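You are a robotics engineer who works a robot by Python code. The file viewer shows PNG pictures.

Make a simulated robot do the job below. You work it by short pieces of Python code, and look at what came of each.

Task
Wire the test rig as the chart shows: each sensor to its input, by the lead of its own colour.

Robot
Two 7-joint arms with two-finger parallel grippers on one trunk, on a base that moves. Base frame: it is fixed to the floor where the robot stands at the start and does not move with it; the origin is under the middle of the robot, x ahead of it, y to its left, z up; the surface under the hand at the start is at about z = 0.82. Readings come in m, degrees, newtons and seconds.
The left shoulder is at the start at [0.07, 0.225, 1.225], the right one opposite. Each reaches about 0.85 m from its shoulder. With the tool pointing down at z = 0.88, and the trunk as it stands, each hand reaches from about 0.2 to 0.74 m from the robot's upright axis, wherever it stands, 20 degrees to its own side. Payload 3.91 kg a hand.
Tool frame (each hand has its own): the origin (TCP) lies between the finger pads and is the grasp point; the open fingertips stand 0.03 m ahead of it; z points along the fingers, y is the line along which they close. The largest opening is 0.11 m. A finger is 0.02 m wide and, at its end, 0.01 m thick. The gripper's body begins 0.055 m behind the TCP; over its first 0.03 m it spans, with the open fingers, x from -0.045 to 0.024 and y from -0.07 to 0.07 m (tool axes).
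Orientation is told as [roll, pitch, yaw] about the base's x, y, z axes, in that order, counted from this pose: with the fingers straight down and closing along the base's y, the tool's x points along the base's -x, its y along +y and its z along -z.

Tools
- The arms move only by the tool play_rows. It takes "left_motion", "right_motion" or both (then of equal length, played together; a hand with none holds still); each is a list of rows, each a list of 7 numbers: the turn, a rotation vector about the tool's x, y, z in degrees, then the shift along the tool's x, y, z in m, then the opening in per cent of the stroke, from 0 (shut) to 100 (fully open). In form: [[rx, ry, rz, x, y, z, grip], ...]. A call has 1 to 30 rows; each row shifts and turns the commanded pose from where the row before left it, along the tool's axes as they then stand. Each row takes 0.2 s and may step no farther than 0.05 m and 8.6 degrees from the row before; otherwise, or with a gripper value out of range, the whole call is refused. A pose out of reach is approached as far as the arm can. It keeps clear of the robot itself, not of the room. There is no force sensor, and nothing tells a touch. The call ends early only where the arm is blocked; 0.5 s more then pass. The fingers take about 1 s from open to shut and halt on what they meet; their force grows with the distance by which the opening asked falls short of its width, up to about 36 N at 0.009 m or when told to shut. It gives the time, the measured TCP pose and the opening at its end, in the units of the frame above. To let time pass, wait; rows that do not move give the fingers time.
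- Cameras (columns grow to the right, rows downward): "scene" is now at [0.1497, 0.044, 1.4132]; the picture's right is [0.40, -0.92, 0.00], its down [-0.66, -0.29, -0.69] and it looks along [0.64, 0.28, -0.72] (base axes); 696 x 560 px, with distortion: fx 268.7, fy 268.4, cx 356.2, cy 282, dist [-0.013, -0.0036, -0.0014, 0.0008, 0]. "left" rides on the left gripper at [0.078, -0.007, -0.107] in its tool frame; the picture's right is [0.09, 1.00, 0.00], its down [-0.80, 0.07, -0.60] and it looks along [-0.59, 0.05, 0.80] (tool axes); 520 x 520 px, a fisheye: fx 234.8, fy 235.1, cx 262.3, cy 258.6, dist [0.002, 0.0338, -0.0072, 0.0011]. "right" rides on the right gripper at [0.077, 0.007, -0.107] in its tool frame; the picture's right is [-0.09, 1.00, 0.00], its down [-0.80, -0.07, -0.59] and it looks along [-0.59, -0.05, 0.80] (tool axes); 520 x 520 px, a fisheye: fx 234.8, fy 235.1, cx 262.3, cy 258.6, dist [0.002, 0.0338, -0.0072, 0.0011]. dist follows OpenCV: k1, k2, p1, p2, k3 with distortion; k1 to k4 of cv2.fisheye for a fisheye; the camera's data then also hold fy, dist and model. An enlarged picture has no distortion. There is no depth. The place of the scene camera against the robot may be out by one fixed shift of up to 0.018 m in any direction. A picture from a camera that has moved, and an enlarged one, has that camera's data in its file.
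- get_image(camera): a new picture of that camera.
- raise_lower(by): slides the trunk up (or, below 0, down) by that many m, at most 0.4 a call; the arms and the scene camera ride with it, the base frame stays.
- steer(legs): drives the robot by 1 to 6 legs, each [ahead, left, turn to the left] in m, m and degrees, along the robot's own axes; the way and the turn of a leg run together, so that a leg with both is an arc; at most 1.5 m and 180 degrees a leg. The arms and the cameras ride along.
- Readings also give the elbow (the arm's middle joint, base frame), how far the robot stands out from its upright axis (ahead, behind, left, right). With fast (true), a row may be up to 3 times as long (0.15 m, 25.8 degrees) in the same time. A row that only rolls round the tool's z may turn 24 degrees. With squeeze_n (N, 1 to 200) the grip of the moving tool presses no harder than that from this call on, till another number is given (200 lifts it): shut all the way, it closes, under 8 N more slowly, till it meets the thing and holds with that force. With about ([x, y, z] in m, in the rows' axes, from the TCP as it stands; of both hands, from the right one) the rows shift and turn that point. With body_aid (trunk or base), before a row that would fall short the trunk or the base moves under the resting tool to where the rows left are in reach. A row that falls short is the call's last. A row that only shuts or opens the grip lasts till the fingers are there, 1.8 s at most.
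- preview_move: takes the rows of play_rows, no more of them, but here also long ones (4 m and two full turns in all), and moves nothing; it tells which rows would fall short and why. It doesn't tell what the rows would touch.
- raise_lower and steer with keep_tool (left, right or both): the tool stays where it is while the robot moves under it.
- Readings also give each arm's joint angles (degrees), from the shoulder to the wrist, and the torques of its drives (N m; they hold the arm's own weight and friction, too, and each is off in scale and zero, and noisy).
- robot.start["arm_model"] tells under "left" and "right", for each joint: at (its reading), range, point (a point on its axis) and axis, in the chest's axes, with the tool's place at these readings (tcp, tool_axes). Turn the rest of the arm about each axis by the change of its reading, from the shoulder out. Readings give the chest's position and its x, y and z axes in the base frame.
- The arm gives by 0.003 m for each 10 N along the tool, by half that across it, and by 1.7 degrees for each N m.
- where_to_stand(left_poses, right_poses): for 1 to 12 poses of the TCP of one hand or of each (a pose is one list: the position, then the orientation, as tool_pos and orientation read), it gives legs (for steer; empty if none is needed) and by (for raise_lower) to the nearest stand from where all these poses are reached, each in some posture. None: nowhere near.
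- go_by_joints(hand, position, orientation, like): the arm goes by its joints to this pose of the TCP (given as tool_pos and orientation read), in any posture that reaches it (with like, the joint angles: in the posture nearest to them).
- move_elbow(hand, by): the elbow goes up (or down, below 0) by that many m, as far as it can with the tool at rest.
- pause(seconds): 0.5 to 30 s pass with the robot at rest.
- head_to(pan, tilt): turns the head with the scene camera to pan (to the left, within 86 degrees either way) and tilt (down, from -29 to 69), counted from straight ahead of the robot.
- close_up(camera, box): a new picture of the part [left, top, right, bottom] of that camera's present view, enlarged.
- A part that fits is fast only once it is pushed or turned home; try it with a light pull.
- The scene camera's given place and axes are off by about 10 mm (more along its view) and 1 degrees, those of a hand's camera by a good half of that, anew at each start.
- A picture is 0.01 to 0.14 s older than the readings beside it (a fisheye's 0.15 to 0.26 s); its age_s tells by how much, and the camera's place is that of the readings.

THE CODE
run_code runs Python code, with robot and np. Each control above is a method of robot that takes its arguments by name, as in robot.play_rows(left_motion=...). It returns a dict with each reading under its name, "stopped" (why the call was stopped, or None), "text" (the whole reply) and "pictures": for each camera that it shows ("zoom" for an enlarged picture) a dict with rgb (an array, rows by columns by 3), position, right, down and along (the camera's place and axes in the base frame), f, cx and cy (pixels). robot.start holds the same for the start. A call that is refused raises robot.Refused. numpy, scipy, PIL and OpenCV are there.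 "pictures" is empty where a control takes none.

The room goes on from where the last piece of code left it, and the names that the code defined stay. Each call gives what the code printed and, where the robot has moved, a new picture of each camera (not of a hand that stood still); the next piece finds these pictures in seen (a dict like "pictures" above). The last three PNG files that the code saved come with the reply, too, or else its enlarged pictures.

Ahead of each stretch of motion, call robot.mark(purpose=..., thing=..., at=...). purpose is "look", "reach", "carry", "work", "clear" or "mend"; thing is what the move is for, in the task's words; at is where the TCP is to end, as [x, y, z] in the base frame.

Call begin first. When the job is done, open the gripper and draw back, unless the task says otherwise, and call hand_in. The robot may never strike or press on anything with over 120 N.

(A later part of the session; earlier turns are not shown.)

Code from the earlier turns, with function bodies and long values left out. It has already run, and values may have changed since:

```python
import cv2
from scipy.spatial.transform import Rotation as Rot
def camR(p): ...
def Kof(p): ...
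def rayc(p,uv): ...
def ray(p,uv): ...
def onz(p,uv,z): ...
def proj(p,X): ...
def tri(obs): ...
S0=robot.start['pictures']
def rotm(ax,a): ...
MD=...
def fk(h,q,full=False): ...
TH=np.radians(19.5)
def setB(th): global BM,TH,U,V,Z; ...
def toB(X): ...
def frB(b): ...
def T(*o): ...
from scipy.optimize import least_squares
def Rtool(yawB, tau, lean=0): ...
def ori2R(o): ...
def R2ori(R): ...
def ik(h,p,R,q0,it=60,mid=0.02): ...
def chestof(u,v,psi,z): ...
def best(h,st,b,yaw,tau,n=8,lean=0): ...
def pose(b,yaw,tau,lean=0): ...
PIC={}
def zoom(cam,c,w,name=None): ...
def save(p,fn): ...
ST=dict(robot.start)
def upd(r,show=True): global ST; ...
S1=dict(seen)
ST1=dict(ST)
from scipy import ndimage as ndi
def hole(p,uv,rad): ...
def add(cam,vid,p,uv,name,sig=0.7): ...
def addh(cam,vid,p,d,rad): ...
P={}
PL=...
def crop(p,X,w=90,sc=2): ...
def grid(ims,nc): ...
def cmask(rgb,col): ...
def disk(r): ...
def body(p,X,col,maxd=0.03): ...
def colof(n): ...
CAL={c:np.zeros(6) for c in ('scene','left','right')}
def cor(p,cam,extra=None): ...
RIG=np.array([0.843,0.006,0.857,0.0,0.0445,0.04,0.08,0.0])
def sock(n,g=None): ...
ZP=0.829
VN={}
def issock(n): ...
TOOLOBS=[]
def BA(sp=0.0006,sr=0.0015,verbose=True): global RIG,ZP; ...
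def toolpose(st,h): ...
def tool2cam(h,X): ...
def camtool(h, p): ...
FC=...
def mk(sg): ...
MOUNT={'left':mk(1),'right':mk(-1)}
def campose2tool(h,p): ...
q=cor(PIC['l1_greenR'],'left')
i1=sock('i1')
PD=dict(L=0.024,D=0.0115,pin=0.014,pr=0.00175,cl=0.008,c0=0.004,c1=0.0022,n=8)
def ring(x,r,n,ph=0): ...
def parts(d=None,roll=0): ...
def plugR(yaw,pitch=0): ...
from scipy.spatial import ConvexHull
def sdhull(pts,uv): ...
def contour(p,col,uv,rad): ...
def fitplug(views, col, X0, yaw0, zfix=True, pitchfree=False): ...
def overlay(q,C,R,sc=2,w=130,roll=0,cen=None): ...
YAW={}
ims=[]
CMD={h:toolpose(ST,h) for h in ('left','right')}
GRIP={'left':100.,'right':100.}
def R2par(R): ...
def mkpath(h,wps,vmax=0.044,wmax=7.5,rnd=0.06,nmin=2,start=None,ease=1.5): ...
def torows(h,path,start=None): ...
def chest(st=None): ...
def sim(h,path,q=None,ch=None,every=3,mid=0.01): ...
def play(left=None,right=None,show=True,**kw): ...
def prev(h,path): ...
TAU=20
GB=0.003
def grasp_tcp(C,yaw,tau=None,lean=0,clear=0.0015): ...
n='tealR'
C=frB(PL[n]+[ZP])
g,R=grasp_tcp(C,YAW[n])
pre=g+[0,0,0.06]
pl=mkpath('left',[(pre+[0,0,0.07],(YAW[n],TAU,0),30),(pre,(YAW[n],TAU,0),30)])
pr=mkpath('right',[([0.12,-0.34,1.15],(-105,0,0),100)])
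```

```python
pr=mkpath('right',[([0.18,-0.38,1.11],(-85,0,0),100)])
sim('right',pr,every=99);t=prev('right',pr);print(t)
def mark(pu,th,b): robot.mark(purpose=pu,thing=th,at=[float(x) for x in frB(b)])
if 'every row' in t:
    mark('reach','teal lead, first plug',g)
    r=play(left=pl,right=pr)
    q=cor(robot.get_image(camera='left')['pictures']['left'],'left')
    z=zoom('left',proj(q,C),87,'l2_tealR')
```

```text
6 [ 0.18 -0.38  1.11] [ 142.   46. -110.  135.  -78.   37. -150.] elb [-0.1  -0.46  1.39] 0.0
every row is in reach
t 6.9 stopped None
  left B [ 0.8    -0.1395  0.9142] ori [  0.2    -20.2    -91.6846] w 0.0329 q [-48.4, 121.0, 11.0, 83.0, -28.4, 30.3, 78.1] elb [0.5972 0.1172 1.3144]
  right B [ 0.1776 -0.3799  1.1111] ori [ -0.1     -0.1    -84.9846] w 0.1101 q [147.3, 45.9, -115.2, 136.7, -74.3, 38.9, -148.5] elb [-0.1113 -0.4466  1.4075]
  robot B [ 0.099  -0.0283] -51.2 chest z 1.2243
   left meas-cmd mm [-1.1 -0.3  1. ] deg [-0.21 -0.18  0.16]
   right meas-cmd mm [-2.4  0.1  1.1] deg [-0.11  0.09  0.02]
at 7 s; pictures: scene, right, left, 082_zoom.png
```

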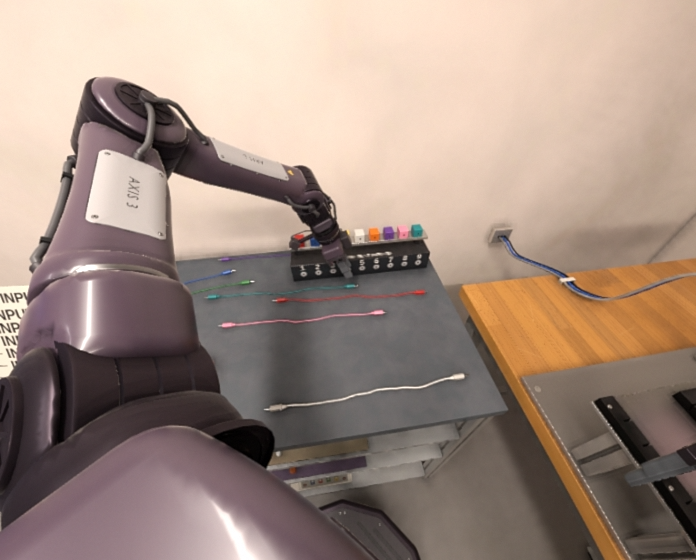

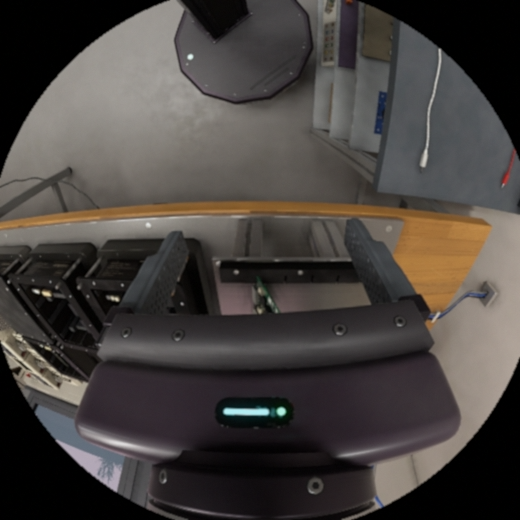

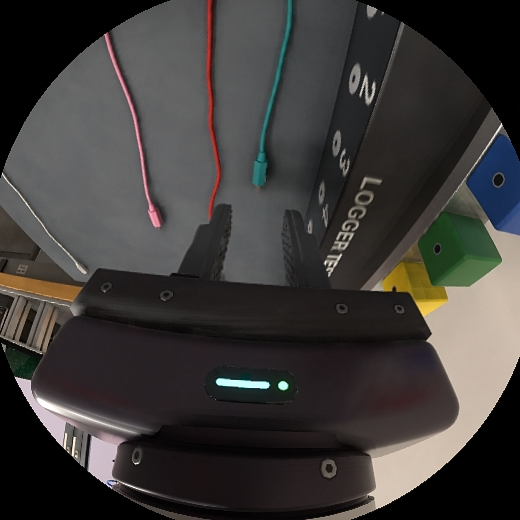

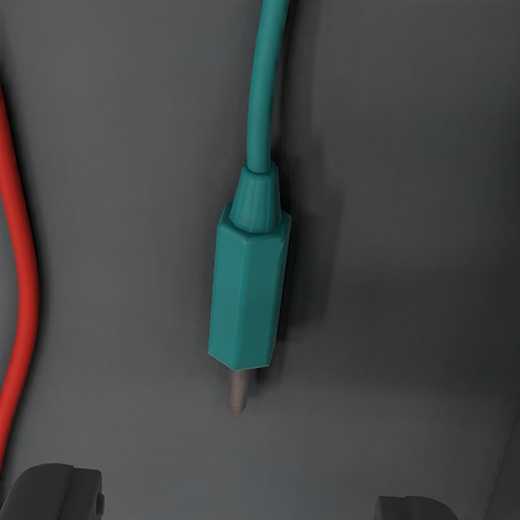

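```python
PD.update(n=6,D=0.0104)
def parts(d=None,roll=0):
    d=d or PD;n=d['n'];r=d['D']/2/np.cos(np.pi/n);ph=roll;L=d['L']/2
    return dict(body=np.r_[ring(-L,r,n,ph),ring(L,r,n,ph)],cone=np.r_[ring(-L,d['c0'],12),ring(-L-d['cl'],d['c1'],12)],pin=np.r_[ring(L,d['pr'],12),ring(L+d['pin']-0.0015,d['pr'],12),ring(L+d['pin'],d['pr']*0.4,12)])
def look(cam): return robot.get_image(camera=cam)['pictures'][cam]
def zat(cam,X,full=None,w=None):
    q=cor(full or look(cam),cam);uv=proj(q,X)
    return zoom(cam,uv,w or (116 if cam=='scene' else 87))
def addsocks(cam,vid,names,full=None,tol=0.003,show=False):
    full=full or look(cam);q=cor(full,cam);ims=[];got=[]
    for n in names:
        X=sock(n);uv=proj(q,X)
        if cam!='scene' and np.linalg.norm(uv-260)>235: continue
        if toB(q['position'])[0]>toB(X)[0]-0.02: continue
        z=zat(cam,X,full);qz=cor(z,cam);u=proj(qz,X);sc=qz['f']/((X-qz['position'])@qz['along'])
        h=hole(z,u,max(9,sc*0.0055))
        if h is None or np.linalg.norm(h-u)>tol*sc: continue
        add(cam,vid,z,h,n,0.8);got.append((n,(h-u).round(1)))
        if show:
            im=z['rgb'].copy();cv2.drawMarker(im,tuple(np.round(h).astype(int)),(0,255,0),cv2.MARKER_CROSS,7);ims.append(crop(dict(qz,rgb=im),X,60,1))
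    print(vid,got)
    return ims
full=look('left')
print('from cam',toB(campose2tool('left',full)[0]),'read',toB(ST['left_tool_pos']),'cmd',toB(CMD['left'][0]))
ims=addsocks('left','l2',['i1','i2','i3','i4','s2','s3'],full,show=True)
for n in ('tealR','pinkR','whiteR'):
    z=zat('left',P[n],full);PIC['l2_'+n]=z;o=body(cor(z,'left'),P[n],colof(n))
    if o is not None: add('left','l2',z,o[0],n,2.0);print(n,o[0]-proj(cor(z,'left'),P[n]))
r=BA()
q=cor(PIC['l2_tealR'],'left',CAL['left']+VN['l2'])
X,y,_,e=fitplug([q],'teal',np.r_[P['tealR'][:2],ZP],-90);print(toB(X),y,e)
save(overlay(q,X,plugR(np.radians(y)),3,150),'a.png');save(grid(ims,6),'b.png');save(zoom('scene',(335,250),116),'c.png')
```

```text
from cam [ 0.8    -0.1391  0.914 ] read [ 0.8    -0.1395  0.9142] cmd [ 0.8011 -0.1392  0.9132]
l2 [('i2', array([-9.4, -7.6])), ('i3', array([-10.1,  -6.1])), ('i4', array([-8.3, -3.6])), ('s3', array([-4.5, -6.5]))]
tealR [-11.3066  -3.4301]
pinkR [-6.431  -0.2658]
scene [ 0.5957 -0.6068 -0.3097] [5.6905 7.0474 5.977 ] sd [0.15 0.12 0.1 ] [1.5 2.1 1.3]
left [-0.131  -0.1221 -0.5176] [3.6473 5.8848 3.2822] sd [0.1  0.1  0.12] [0.4 0.4 0.7]
right [-0.5015 -0.3319 -0.6033] [ 0.9392 -5.9135 -2.4326] sd [0.12 0.14 0.12] [1.3 1.4 1.5]
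RIG [ 0.8474 -0.016   0.8504  0.0017  0.0449  0.0398  0.0818 -0.0001] sd [0.0007 0.0007 0.0009 0.0022 0.0001 0.0002 0.0003 0.0001]
ZP 0.8264117305107093 0.0009693511863060025 rms 0.7907897246804613
big [('s0', 'greenR', array([-4.8,  0.2])), ('s0', 'purpleL', array([-4.4,  0.3])), ('r0', 'whiteR', array([ 3.8, -1. ])), ('s1', 'orangeR', array([-5.9,  0.8]))]
[ 0.7993 -0.1523  0.8264] -91.62673563381321 0.3194845894298005
at 7 s; pictures: a.png, b.png, c.png
```

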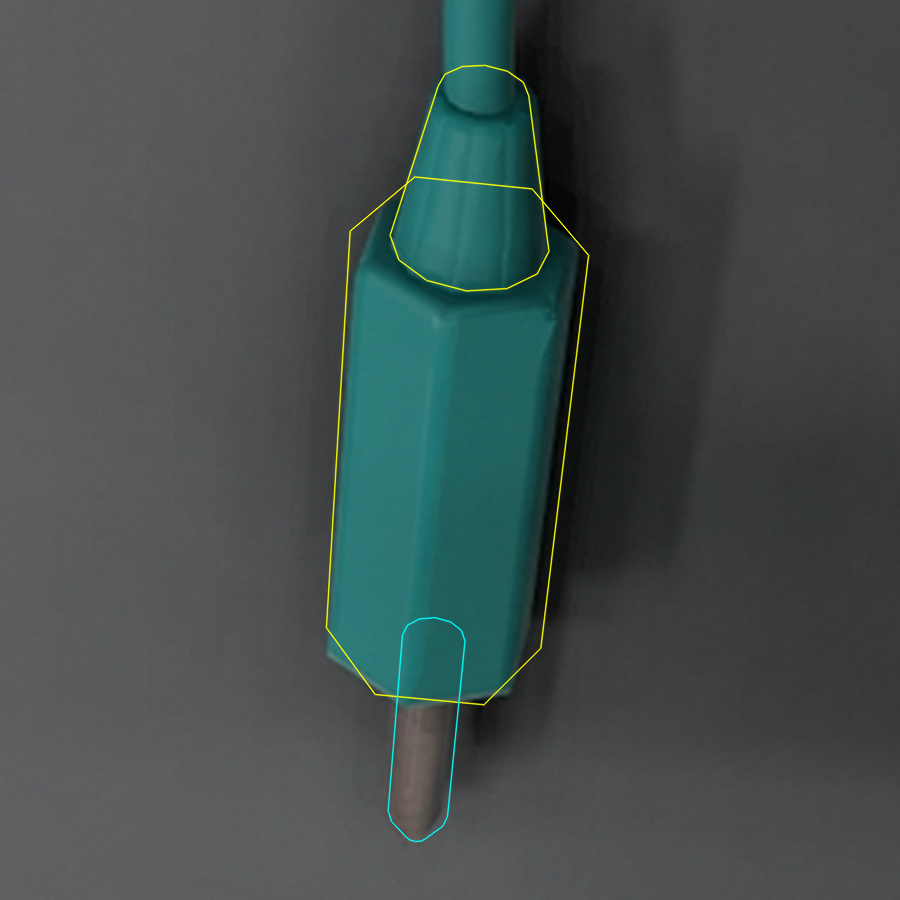

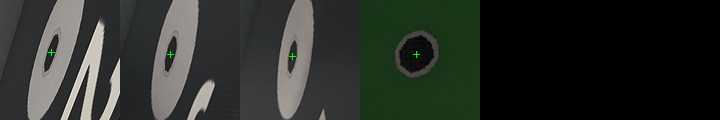

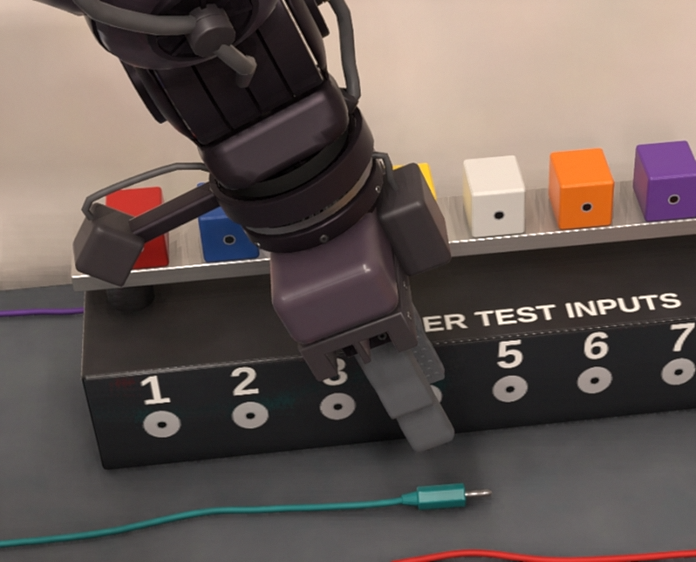

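```python
HA=0.0057
def grasp_tcp(C,yaw,tau=None,lean=0,clear=0.0015):
    tau=TAU if tau is None else tau
    R=Rtool(yaw,tau,lean);d=plugR(np.radians(yaw))[:,0]
    low=0.03*np.cos(np.radians(tau))+0.01*np.sin(np.radians(tau))
    gz=(low-(HA-clear))/np.cos(np.radians(tau))
    p=np.array(C)-gz*R[:,2]-d*(GB+(0.03-gz)*np.sin(np.radians(tau)))
    return toB(p),R
def relwp(h,meas,b,R,grip):
    # waypoint for the commanded pose, so that the measured pose 'meas' goes to (b,R)
    pc,Rc=CMD[h];pm,Rm=meas
    R2=R@Rm.T@Rc
    return (toB(pc)+np.array(b)-toB(pm),tuple(R2par(R2)),grip)
q=cor(PIC['l2_tealR'],'left')
X,y,_,e=fitplug([q],'teal',np.r_[P['tealR'][:2],ZP],-90);print(toB(X),y,e,VN['l2'])
g,R=grasp_tcp(X,y);meas=campose2tool('left',full)
w=relwp('left',meas,g,R,30);print(w)
r=play(left=mkpath('left',[w],vmax=0.02))
full=look('left');print('from cam',toB(campose2tool('left',full)[0]),'want',g)
z=zat('left',X,full);PIC['l3_tealR']=z
```

```text
[ 0.7993 -0.1521  0.8264] -91.53805344900807 0.315557675663666 [ 0.0004 -0.0008  0.0009  0.0001  0.0002  0.    ]
(array([ 0.8007, -0.139 ,  0.853 ]), (np.float64(-91.79916044010031), np.float64(19.713653820559692), np.float64(-0.10641535542832034)), 30)
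t 8.5 stopped None
  left B [ 0.8003 -0.1408  0.8546] ori [  0.1    -19.7    -91.6846] w 0.0329 q [-62.6, 122.6, 15.9, 78.0, -20.8, 28.3, 80.1] elb [0.6077 0.0938 1.2833]
  robot B [ 0.099  -0.0283] -51.2 chest z 1.2243
   left meas-cmd mm [-0.4 -1.8  1.6] deg [ 0.01 -0.2   0.15]
from cam [ 0.8005 -0.1414  0.8534] want [ 0.7996 -0.1389  0.8538]
at 9 s; pictures: scene, left, 095_zoom.png
```

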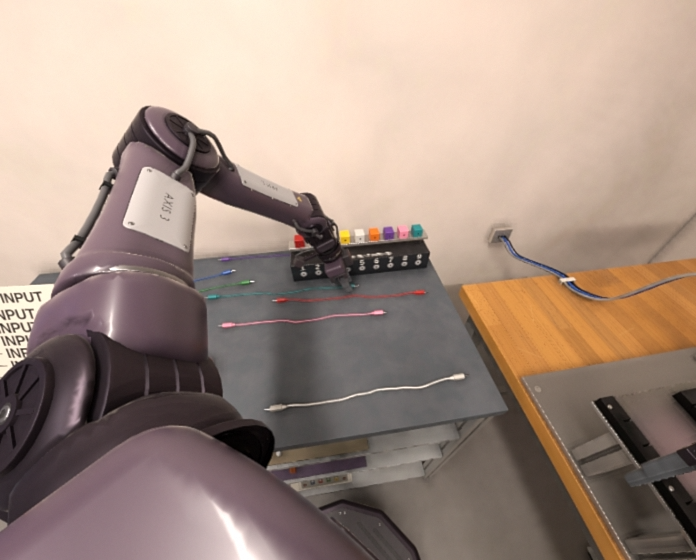

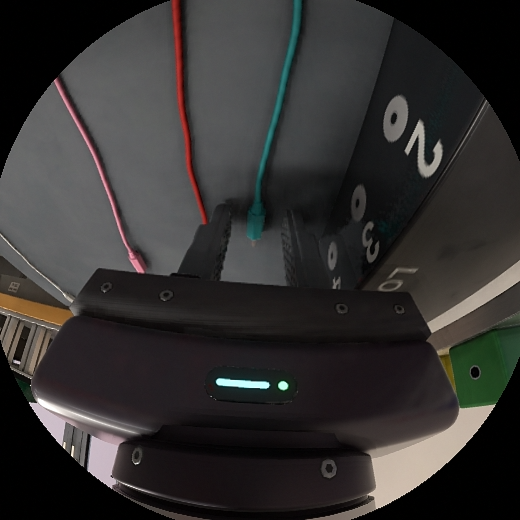

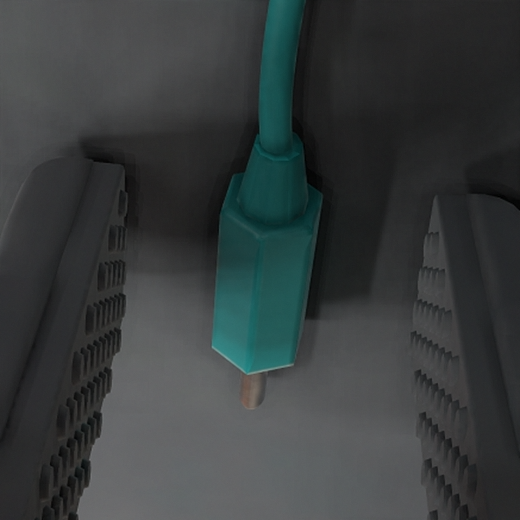

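```python
def edgefit(q,C,R,roll0=np.pi/6,free=(0,1,2,3,4,5),prior=None,dims=False,rng0=8,use=('body','cone','pin'),occl=None,iters=(1,0.6,0.4,0.3)):
    """silhouette edge fit. x = shift in the plug's axes (3), roll, pitch, yaw.  Returns C,R,roll,info"""
    im=cv2.GaussianBlur(q['rgb'].astype(np.float32),(0,0),0.9)
    lab=np.log(im+12)
    keys=['L','D','pin','pr','cl','c0','c1']
    def model(x):
        d=dict(PD)
        if dims:
            for i,k in enumerate(keys): d[k]=PD[k]+x[6+i]
        R2=R@rotm([0,0,1],x[5])@rotm([0,1,0],x[4]);C2=C+R@x[:3]
        return C2,R2,{k:proj(q,C2+v@R2.T) for k,v in parts(d,roll0+x[3]).items()},d
    nx=6+(7 if dims else 0);x=np.zeros(nx)
    sg=np.r_[[0.004]*3,0.5,0.1,0.1,[0.001]*(nx-6)]
    if prior is not None: sg[:6]=prior
    for it in iters:
        rg=max(2.5,rng0*it);_,_,U_,_=model(x);S=[]
        for k in use:
            u=U_[k];hv=ConvexHull(u).vertices
            for a,b in zip(hv,np.roll(hv,-1)):
                e=u[b]-u[a];l=np.linalg.norm(e)
                if l<1.5: continue
                nrm=np.array([e[1],-e[0]])/l;m=max(1,int(l/3))
                for t in (np.arange(m)+0.5)/m:
                    pt=u[a]+t*e
                    if any(sdhull(U_[k2],pt[None])[0]<2.0 for k2 in U_ if k2!=k and not(k=='body' and k2=='pin')): continue
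                    if occl is not None and occl(pt,k): continue
                    s_=np.arange(-rg-1,rg+1.01,0.25);pp=pt+s_[:,None]*nrm
                    if pp.min()<1 or pp[:,0].max()>im.shape[1]-2 or pp[:,1].max()>im.shape[0]-2: continue
                    pr=np.stack([ndi.map_coordinates(lab[...,c],[pp[:,1],pp[:,0]],order=1) for c in range(3)],1)
                    gd=pr[8:]-pr[:-8];ch=gd-gd.mean(1,keepdims=True)
                    g=np.sqrt((ch**2).sum(1)*4+gd.mean(1)**2*(1.0 if k=='pin' or LUM else 0.3))*np.exp(-0.5*(s_[4:-4]/(1.3*rg))**2)
                    j=g.argmax()
                    if g[j]<0.04 or j in(0,len(g)-1): continue
                    w=np.where(g>0.7*g[j],g-0.7*g[j],0)*(abs(np.arange(len(g))-j)<=6)
                    S.append((k,a,b,pt+nrm*(w@s_[4:-4])/w.sum()))
        def f(xx,raw=False):
            _,_,U2,_=model(xx);A=np.array([U2[s[0]][s[1]] for s in S]);B_=np.array([U2[s[0]][s[2]] for s in S]);Pp=np.array([s[3] for s in S])
            e=B_-A;d=((Pp-A)[:,0]*e[:,1]-(Pp-A)[:,1]*e[:,0])/np.linalg.norm(e,axis=1)
            return d if raw else np.r_[d/0.8,2*xx/sg]
        x=least_squares(f,x,loss='soft_l1',f_scale=1.0,x_scale=sg).x
    C2,R2,_,d=model(x);res=f(x,True)
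    return C2,R2,roll0+x[3],dict(med=np.median(abs(res)),n=len(S),npin=sum(s[0]=='pin' for s in S),d=d,pts=np.array([s[3] for s in S]))
LUM=False
def yawpitch(R): d=toB(R[:,0]);return np.degrees(np.arctan2(d[1],d[0])),np.degrees(np.arcsin(d[2]))
ims=[]
for k in ('l2_tealR','l3_tealR'):
    q=cor(PIC[k],'left');X,y,_,e=fitplug([q],'teal',np.r_[P['tealR'][:2],ZP],-90)
    C,R,ro,inf=edgefit(q,X,plugR(np.radians(y)),np.radians(25),prior=[.003,.003,.0002,.5,.003,.1],dims=True)
    print(k,toB(C),yawpitch(R),np.degrees(ro),inf['med'],inf['n'],inf['npin'],{a:round(b*1000,2) for a,b in inf['d'].items()})
    sv=dict(PD);PD.update(inf['d']);ims.append(overlay(q,C,R,2,170,ro));PD.update(sv)
save(grid(ims,2),'a.png')
```

```text
l2_tealR [ 0.7989 -0.1524  0.8264] (np.float64(-92.43957921757762), np.float64(-0.0002683447849895358)) 33.840239206771415 0.15802985010278514 184 31 {'L': np.float64(23.15), 'D': np.float64(10.37), 'pin': np.float64(14.21), 'pr': np.float64(1.33), 'cl': np.float64(8.59), 'c0': np.float64(3.92), 'c1': np.float64(2.4), 'n': 6000}
l3_tealR [ 0.7991 -0.1526  0.8264] (np.float64(-92.41385213136144), np.float64(-0.00018902806477516979)) 32.190695165415214 0.31318361151161567 199 30 {'L': np.float64(22.01), 'D': np.float64(10.53), 'pin': np.float64(15.01), 'pr': np.float64(1.18), 'cl': np.float64(9.05), 'c0': np.float64(4.14), 'c1': np.float64(2.46), 'n': 6000}
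at 9 s; pictures: a.png
```

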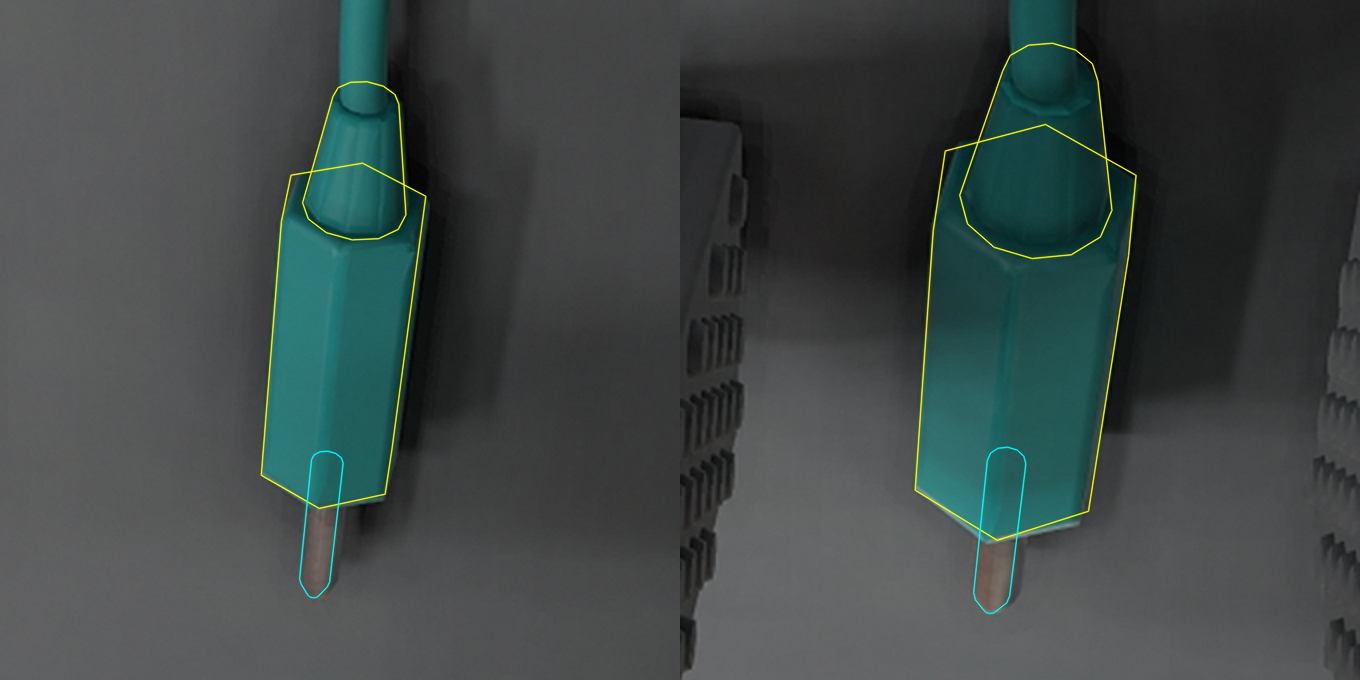

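```python
PD.update(L=0.024,D=0.0104,pin=0.014,pr=0.0016,cl=0.008,c0=0.004,c1=0.0024);HA=0.006
addsocks('left','l3',['i1','i2','i3','i4','s3'],full)
o=body(cor(PIC['l3_tealR'],'left'),P['tealR'],'teal');add('left','l3',PIC['l3_tealR'],o[0],'tealR',4.0)
r=BA(sp=0.0008)
print({k:(np.degrees(v[:3]).round(2),(v[3:]*1000).round(1)) for k,v in VN.items()})
def grip(h,g,show=True,**kw):
    r=robot.play_rows(**{h+'_motion':[[0,0,0,0,0,0,float(g)]]},**kw);GRIP[h]=g;return upd(r,show)
r=grip('left',0)
full=look('left');z=zoom('left',(256,222),87,'l4_tealR')
```

```text
l3 [('i2', array([-18.5,  14.6])), ('i3', array([-11.6,   3.4])), ('i4', array([-5.9, -1.4]))]
scene [ 0.5968 -0.5853 -0.3119] [6.178  7.5195 5.3709] sd [0.15 0.12 0.1 ] [1.6 2.1 1.4]
left [-0.1248 -0.1856 -0.5088] [3.8323 5.9188 3.23  ] sd [0.09 0.1  0.12] [0.4 0.4 0.7]
right [-0.4934 -0.3444 -0.5955] [-0.1067 -5.8546 -2.3794] sd [0.12 0.15 0.13] [1.4 1.5 1.6]
RIG [ 0.8476 -0.0167  0.8497  0.002   0.045   0.0399  0.0819 -0.    ] sd [0.0006 0.0008 0.0009 0.0022 0.0001 0.0002 0.0002 0.0001]
ZP 0.8256695094032391 0.00095528451131625 rms 0.7766042515812491
big [('s0', 'greenR', array([-4.8,  0.3])), ('s0', 'purpleL', array([-4.5,  0.3])), ('r0', 'whiteR', array([ 3.6, -0.9])), ('s1', 'orangeR', array([-5.8,  0.9]))]
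{'l0': (array([0.01, 0.05, 0.04]), array([ 0.6, -0.4,  0.3])), 'l1': (array([-0.05,  0.02, -0.1 ]), array([-0.6,  0.2, -0. ])), 'r0': (array([ 0.01, -0.03, -0.05]), array([-0.5,  0. , -0.3])), 'r1': (array([-0.02,  0.02,  0.04]), array([ 0.5, -0.2,  0.2])), 's0': (array([-0.02, -0.  , -0.  ]), array([-0.1,  0. , -0.2])), 's1': (array([ 0.03, -0.  , -0.  ]), array([ 0.1, -0. ,  0.2])), 'l2': (array([ 0.01, -0.03,  0.03]), array([0.1, 0.2, 0.9])), 'l3': (array([ 0.03, -0.04,  0.03]), array([ 0.2,  0.2, -1.3]))}
t 9.5 stopped None
  left B [ 0.7992 -0.1393  0.8534] ori [  0.     -19.7    -91.6846] w 0.0104 q [-62.5, 122.5, 15.8, 78.0, -20.8, 28.4, 80.0] elb [0.6087 0.095  1.286 ]
  robot B [ 0.099  -0.0283] -51.2 chest z 1.2243
at 10 s; pictures: scene, left, 098_zoom.png, 099_zoom.png, 102_zoom.png
```

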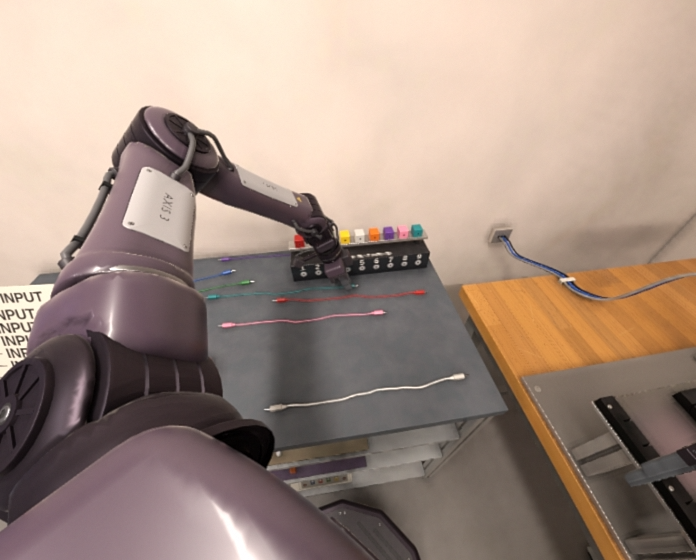

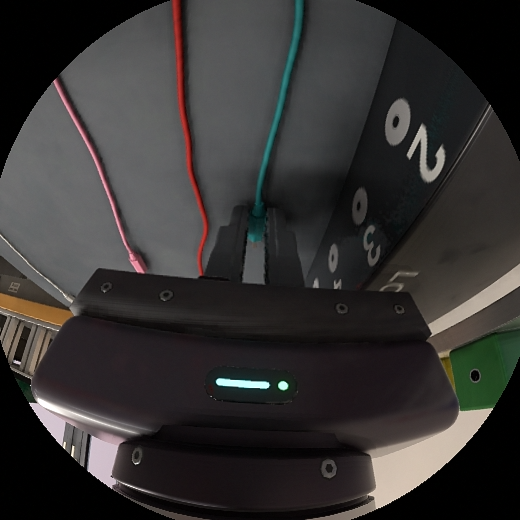

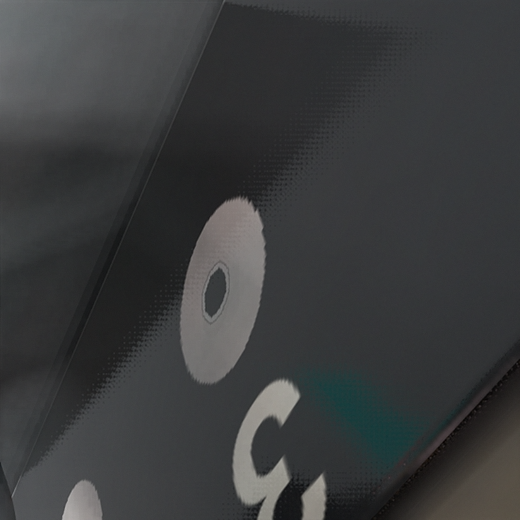

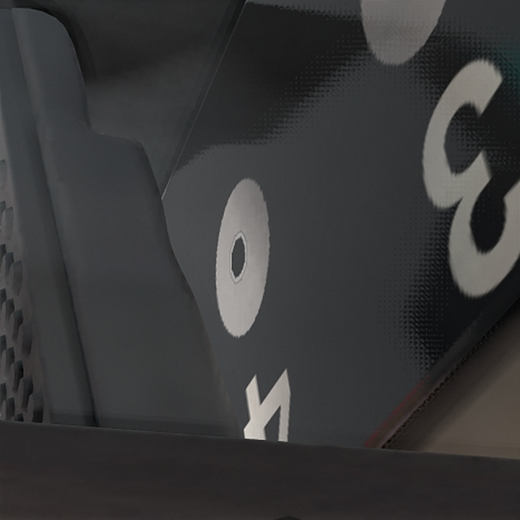

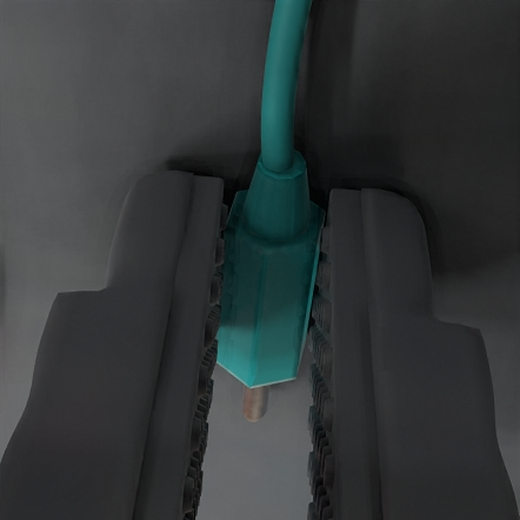

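```python
r=robot.get_image(camera='left');print(r.keys(),r['text'])
full=look('left');print('from cam',toB(campose2tool('left',full)[0]),R2par(campose2tool('left',full)[1]),'cmd',toB(CMD['left'][0]),R2par(CMD['left'][1]))
addsocks('left','l4',['i1','i2','i3','i4','s3'],full)
r=BA(sp=0.0008,verbose=False);print(VN['l4'],RIG,ZP)
z=zoom('left',(256,222),87,'l4_tealR')
q=cor(z,'left',CAL['left']+VN['l4'])
X,y,_,e=fitplug([q],'teal',np.r_[P['tealR'][:2],ZP],-90)
C,R,ro,inf=edgefit(q,X,plugR(np.radians(-92)),np.radians(25),prior=[.003,.003,.0002,.5,.003,.1])
print(toB(C),yawpitch(R),np.degrees(ro),inf['med'],inf['n'],inf['npin'])
qt=camtool('left',z)
def w2t(q,qt,X): return qt['position']+camR(qt)@(camR(q).T@(X-q['position']))
def r2t(q,qt,R): return camR(qt)@camR(q).T@R
Ct=w2t(q,qt,C);Rt=r2t(q,qt,R);print('tool: centre',Ct,'axis',Rt[:,0],'tip',Ct+Rt[:,0]*0.026)
HOLD0=(Ct,Rt,ro)
save(overlay(q,C,R,3,170,ro),'a.png')
```

```text
dict_keys(['stopped', 'text', 'taken', 'pictures']) taken
from cam [ 0.8007 -0.1404  0.8532] [-91.512   19.7209  -0.0221] cmd [ 0.8007 -0.139   0.853 ] [-91.7992  19.7137  -0.1064]
l4 [('i2', array([1.2, 9.5])), ('i3', array([3.8, 6.6])), ('i4', array([4.7, 4.5]))]
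[ 0.0004 -0.0006  0.0003 -0.0004 -0.0003 -0.0004] [ 0.8478 -0.017   0.8497  0.0023  0.045   0.0399  0.082  -0.    ] 0.8255850488149966
[ 0.7995 -0.1534  0.8256] (np.float64(-92.13830254384843), np.float64(0.053025713912003655)) 27.372025758048586 0.5941610249284187 181 23
tool: centre [-0.0035 -0.0002  0.0305] axis [-0.9417 -0.0103  0.3362] tip [-0.028  -0.0005  0.0392]
at 10 s; pictures: a.png
```

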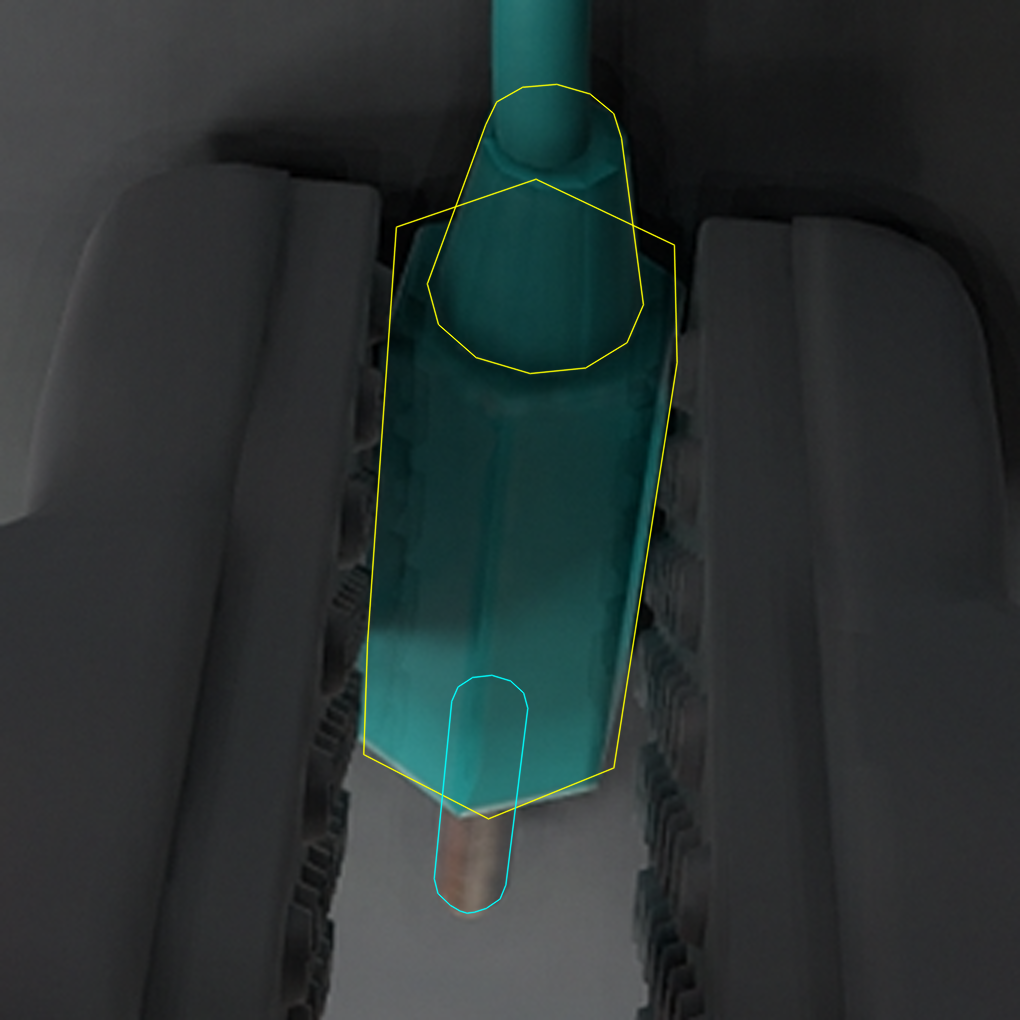

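```python
def ins_tcp(name,hold,gap,yaw=0.0):
    # TCP pose (bench pos, R) that puts the pin tip 'gap' before the socket, the plug's axis along the socket's
    Ct,Rt=hold[:2];ax=Rt[:,0]
    tau=np.degrees(np.arctan2(ax[2],-ax[0]));dy=np.degrees(np.arcsin(ax[1]))
    R=Rtool(np.degrees(RIG[3])+yaw-dy,tau);a=plugR(RIG[3])[:,0]
    return toB(sock(name)-a*gap-R@(Ct+ax*0.026)),R
b,R=ins_tcp('i8',HOLD0,0.015);print(b,R2par(R))
c=toB(CMD['left'][0])
w=[(c+[-0.005,0,0.06],(-92,20,0),0),([0.56,-0.20,1.18],(-90,20,0),0),([0.47,-0.33,1.18],(-70,20,0),0)]
p1=mkpath('left',w,rnd=[0.04,0.1]);qq=sim('left',p1);print(prev('left',p1))
p2=mkpath('left',[(b+[-0.06,0,0.03],tuple(R2par(R)),0),(b,tuple(R2par(R)),0)],start=p1[-1][:2]);sim('left',p2,qq);print(len(p1),len(p2))
print(robot.preview_move(left_motion=torows('left',(p1+p2)[1::2]))['text'])
```

```text
[ 0.7939 -0.3318  0.8772] [ 0.7204 19.6475 -0.    ]
2 [ 0.782 -0.143  0.926] [-45. 122.   8.  86. -28.  30.  80.] elb [0.59 0.12 1.33] 0.0
5 [ 0.703 -0.163  1.018] [-20. 120.   5. 106. -44.  26.  86.] elb [0.56 0.17 1.36] 0.0
8 [ 0.623 -0.184  1.108] [ -6. 123.  13. 118. -55.  30.  99.] elb [0.53 0.19 1.39] 0.0
11 [ 0.539 -0.235  1.175] [-10. 132.  34. 123. -57.  35. 125.] elb [0.52 0.15 1.43] 0.0
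14 [ 0.475 -0.323  1.18 ] [-28. 147.  56. 115. -60.  29. 151.] elb [0.51 0.05 1.45] 0.0
15 [ 0.47 -0.33  1.18] [-32. 147.  60. 114. -64.  28. 152.] elb [0.52 0.04 1.44] 0.002
every row is in reach
2 [ 0.519 -0.33   1.13 ] [-40. 145.  58. 112. -67.  18. 158.] elb [0.54 0.02 1.41] 0.0
5 [ 0.596 -0.331  1.05 ] [-53. 145.  54. 103. -67.   7. 168.] elb [ 0.57 -0.    1.37] 0.0
7 [ 0.647 -0.331  0.997] [-64. 145.  56.  92. -69.   1. 172.] elb [ 0.58 -0.02  1.33] 0.0048
8 [ 0.673 -0.331  0.97 ] [-66. 146.  55.  86. -68.  -0. 172.] elb [ 0.58 -0.03  1.32] 0.046
9 [ 0.699 -0.332  0.943] [-66. 147.  54.  79. -66.   0. 172.] elb [ 0.58 -0.04  1.32] 0.1027
10 [ 0.729 -0.332  0.916] [-66. 147.  53.  71. -65.   1. 172.] elb [ 0.58 -0.04  1.32] 0.1629
11 [ 0.762 -0.332  0.893] [-66. 147.  49.  64. -61.   4. 172.] elb [ 0.58 -0.04  1.32] 0.2088
12 [ 0.786 -0.332  0.881] [-66. 147.  46.  59. -58.   7. 172.] elb [ 0.58 -0.03  1.32] 0.2341
13 [ 0.794 -0.332  0.877] [-66. 147.  45.  57. -56.   9. 172.] elb [ 0.58 -0.03  1.32] 0.2445
16 14
left hand would fall short: row 13, 14, 15 (row 13: joint 1, 7 at its end (1 is at the shoulder); short by 0.068 m and 13.0 degrees; another posture of the arm reaches the last pose; with body_aid the robot looks for a place from which the rows are in reach)
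at 10 s; pictures: scene
```

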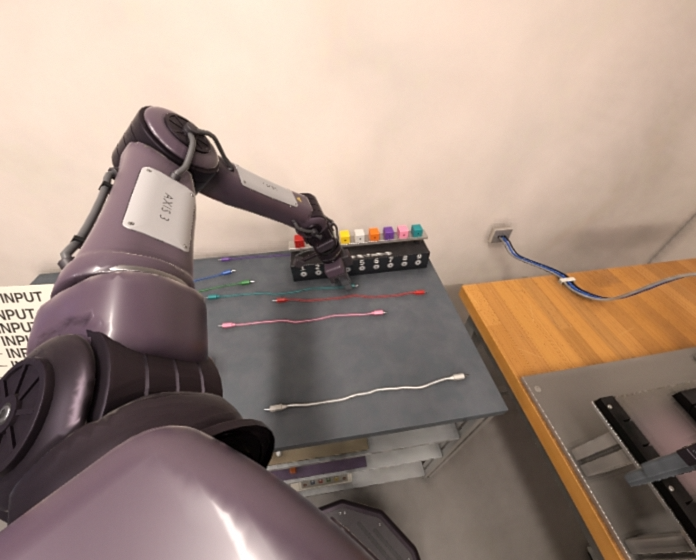

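```python
def swivel(h,Pj):
    S,E,W=Pj[1],Pj[3],Pj[5];a=(W-S)/np.linalg.norm(W-S);up=Z-a*a[2];up/=np.linalg.norm(up);lf=np.cross(up,a)*(1 if h=='left' else -1)
    return np.degrees(np.arctan2((E-S)@lf,(E-S)@up))
def iks(h,p,R,phi,q0,it=40):
    q=np.array(q0,float)
    for k in range(it):
        pp,RR,Pj,A=fk(h,q,True);s0=swivel(h,Pj)
        e=np.r_[p-pp,0.3*Rot.from_matrix(R@RR.T).as_rotvec(),0.15*np.radians((phi-s0+180)%360-180)]
        if np.linalg.norm(e)<1e-4: break
        js=[]
        for i in range(7):
            P2=Pj.copy();P2[i+1:]+=1e-4*np.cross(A[i],Pj[i+1:]-Pj[i]);js.append(np.radians((swivel(h,P2)-s0+180)%360-180)/1e-4)
        J=np.r_[np.cross(A,pp-Pj).T,0.3*A.T,0.15*np.array(js)[None]]
        dq=np.degrees(J.T@np.linalg.solve(J@J.T+1e-5*np.eye(7),e));q+=dq*min(1,15/abs(dq).max());q[3]=max(q[3],8)
    return q,np.linalg.norm(e),Pj
def scan(h,b,R,ch=None,q0=None,phis=range(15,166,15)):
    c,Rc=ch or chest();q=np.array(q0 if q0 is not None else ([20,100,-60,80,-60,0,90] if h=='left' else [63,96,-74,92,-64,-11,100]),float);lo,hi=MD[h]['rng'].T
    for ph in phis:
        q,e,Pj=iks(h,Rc.T@(frB(b)-c),Rc.T@R,ph,q)
        mg=np.minimum(q-lo,hi-q);print('  phi',ph,q.round(),'marg',mg.min().round(),'j',mg.argmin()+1,'elb',toB(c+Rc@Pj[3]).round(2),'' if e<1e-3 else 'FAIL')
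print(swivel('left',fk('left',ST['left_joint angles'],True)[2]))
for nm,bb,RR in [('now',c,CMD['left'][1]),('far',[0.47,-0.33,1.18],Rtool(-70,20)),('i8',b,R),('i1',ins_tcp('i1',HOLD0,0)[0],R),('s9',ins_tcp('s9',HOLD0,0)[0],R),('left plug',[0.6,0.0,0.853],Rtool(70,20))]:
    print(nm);scan('left',bb,RR,phis=range(15,166,20))
```

```text
36.370706914809325
now
  phi 15 [-62. 137.  -7.  77.   9.  31. 102.] marg 4.0 j 1 elb [0.6  0.03 1.31] 
  phi 35 [-64. 124.  16.  76. -20.  30.  81.] marg 2.0 j 1 elb [0.61 0.09 1.28] 
  phi 55 [-83. 113.  53.  72. -44.  22.  62.] marg -17.0 j 1 elb [0.61 0.13 1.23] 
  phi 75 [-116.  112.  104.   67.  -62.    9.   47.] marg -50.0 j 1 elb [0.6  0.14 1.17] 
  phi 95 [-139.  119.  144.   62.  -75.   -7.   36.] marg -73.0 j 1 elb [0.59 0.13 1.12] 
  phi 115 [-147.  128.  170.   58.  -84.  -25.   28.] marg -81.0 j 1 elb [0.57 0.11 1.08] 
  phi 135 [-148.  138.  190.   54.  -91.  -44.   21.] marg -82.0 j 1 elb [0.55 0.08 1.05] 
  phi 155 [-145.  147.  208.   51.  -97.  -63.   16.] marg -79.0 j 1 elb [0.54 0.04 1.03] 
far
  phi 15 [ -8. 168.  28. 117. -21.  38. 169.] marg -21.0 j 2 elb [0.39 0.05 1.51] 
  phi 35 [-21. 153.  46. 115. -49.  33. 158.] marg -6.0 j 2 elb [0.48 0.05 1.48] 
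  phi 55 [-40. 145.  69. 112. -72.  24. 149.] marg 2.0 j 2 elb [0.54 0.03 1.42] 
  phi 75 [-61. 143.  95. 109. -92.  13. 145.] marg -8.0 j 5 elb [ 0.58 -0.01  1.35] 
  phi 95 [ -80.  148.  119.  106. -109.    1.  144.] marg -25.0 j 5 elb [ 0.59 -0.05  1.28] 
  phi 115 [ -93.  157.  137.  102. -125.  -10.  147.] marg -41.0 j 5 elb [ 0.57 -0.1   1.23] 
  phi 135 [-101.  169.  152.   99. -141.  -20.  153.] marg -57.0 j 5 elb [ 0.54 -0.14  1.19] 
  phi 155 [-105.  181.  163.   97. -158.  -28.  162.] marg -74.0 j 5 elb [ 0.49 -0.18  1.16] 
i8
  phi 15 [-79. 165.  24.  52. -42.  24. 191.] marg -19.0 j 7 elb [ 0.55 -0.12  1.26] 
  phi 35 [-87. 158.  51.  44. -60.   9. 171.] marg -21.0 j 1 elb [ 0.57 -0.1   1.23] 
  phi 55 [-96. 155.  78.  38. -69. -10. 156.] marg -30.0 j 1 elb [ 0.57 -0.09  1.19] 
  phi 75 [-104.  154.  103.   35.  -72.  -29.  144.] marg -38.0 j 1 elb [ 0.57 -0.08  1.16] 
  phi 95 [-111.  154.  125.   36.  -72.  -46.  134.] marg -45.0 j 1 elb [ 0.57 -0.07  1.14] 
  phi 115 [-118.  155.  144.   38.  -68.  -61.  124.] marg -52.0 j 1 elb [ 0.56 -0.06  1.11] 
  phi 135 [-126.  158.  161.   44.  -60.  -74.  109.] marg -60.0 j 1 elb [ 0.55 -0.06  1.07] 
  phi 155 [-135.  163.  173.   55.  -33.  -85.   80.] marg -69.0 j 1 elb [ 0.52 -0.06  1.03] 
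i1
  phi 15 [-44. 135. -16.  97. -19.   5. 179.] marg -7.0 j 7 elb [0.58 0.07 1.36] 
  phi 35 [-40. 119.  -4.  95. -36.  -1. 166.] marg 6.0 j 7 elb [0.59 0.14 1.32] 
  phi 55 [-44. 103.  16.  93. -52.  -9. 153.] marg 19.0 j 7 elb [0.58 0.19 1.26] 
  phi 75 [-143.   96.  129.   90.  -65.  -21.  143.] marg -77.0 j 1 elb [0.57 0.22 1.2 ] 
  phi 95 [-176.  109.  178.   88.  -76.  -34.  134.] marg -110.0 j 1 elb [0.55 0.22 1.13] 
  phi 115 [-176.  123.  193.   85.  -85.  -48.  126.] marg -110.0 j 1 elb [0.53 0.19 1.07] 
  phi 135 [-171.  136.  205.   82.  -94.  -63.  119.] marg -105.0 j 1 elb [0.51 0.15 1.02] 
  phi 155 [-163.  148.  216.   79. -103.  -79.  114.] marg -97.0 j 1 elb [0.5  0.1  0.99] 
s9
  phi 15 [-81. 166.  23.  31. -62.  47. 173.] marg -19.0 j 2 elb [ 0.54 -0.13  1.27] FAIL
  phi 35 [-88. 163.  62.  24. -73.  10. 153.] marg -22.0 j 1 elb [ 0.55 -0.13  1.22] FAIL
  phi 55 [-99. 167. 154.   8. -37. -67.  83.] marg -33.0 j 1 elb [ 0.54 -0.13  1.2 ] FAIL
  phi 75 [-100.  166.  156.    9.  -36.  -69.   82.] marg -34.0 j 1 elb [ 0.55 -0.13  1.19] 
  phi 95 [-102.  166.  157.   11.  -36.  -71.   82.] marg -36.0 j 1 elb [ 0.55 -0.13  1.18] 
  phi 115 [-104.  165.  159.   15.  -34.  -73.   80.] marg -38.0 j 1 elb [ 0.55 -0.12  1.17] 
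  phi 135 [-107.  165.  163.   20.  -30.  -76.   75.] marg -41.0 j 1 elb [ 0.55 -0.12  1.16] 
  phi 155 [-112.  167.  168.   28.  -15.  -81.   61.] marg -46.0 j 1 elb [ 0.54 -0.12  1.13] 
left plug
  phi 15 [-49. 144.  -3. 123. -40.   2. 269.] marg -97.0 j 7 elb [0.57 0.02 1.37] 
  phi 35 [-51. 125.  10. 121. -60.  -5. 262.] marg -90.0 j 7 elb [0.6  0.1  1.32] 
  phi 55 [-66. 108.  35. 119. -78. -14. 256.] marg -84.0 j 7 elb [0.6  0.16 1.25] 
  phi 75 [-134.  102.  113.  116.  -95.  -24.  252.] marg -80.0 j 7 elb [0.58 0.19 1.17] 
  phi 95 [-170.  115.  159.  113. -113.  -34.  252.] marg -104.0 j 1 elb [0.55 0.2  1.1 ] 
  phi 115 [-175.  131.  175.  110. -132.  -44.  257.] marg -109.0 j 1 elb [0.51 0.17 1.03] 
  phi 135 [-173.  145.  183.  107. -154.  -52.  268.] marg -107.0 j 1 elb [0.48 0.13 0.98] 
  phi 155 [-171.  158.  189.  105. -178.  -55.  285.] marg -113.0 j 7 elb [0.44 0.08 0.96]
at 10 s; pictures: none, as the robot has not moved
```

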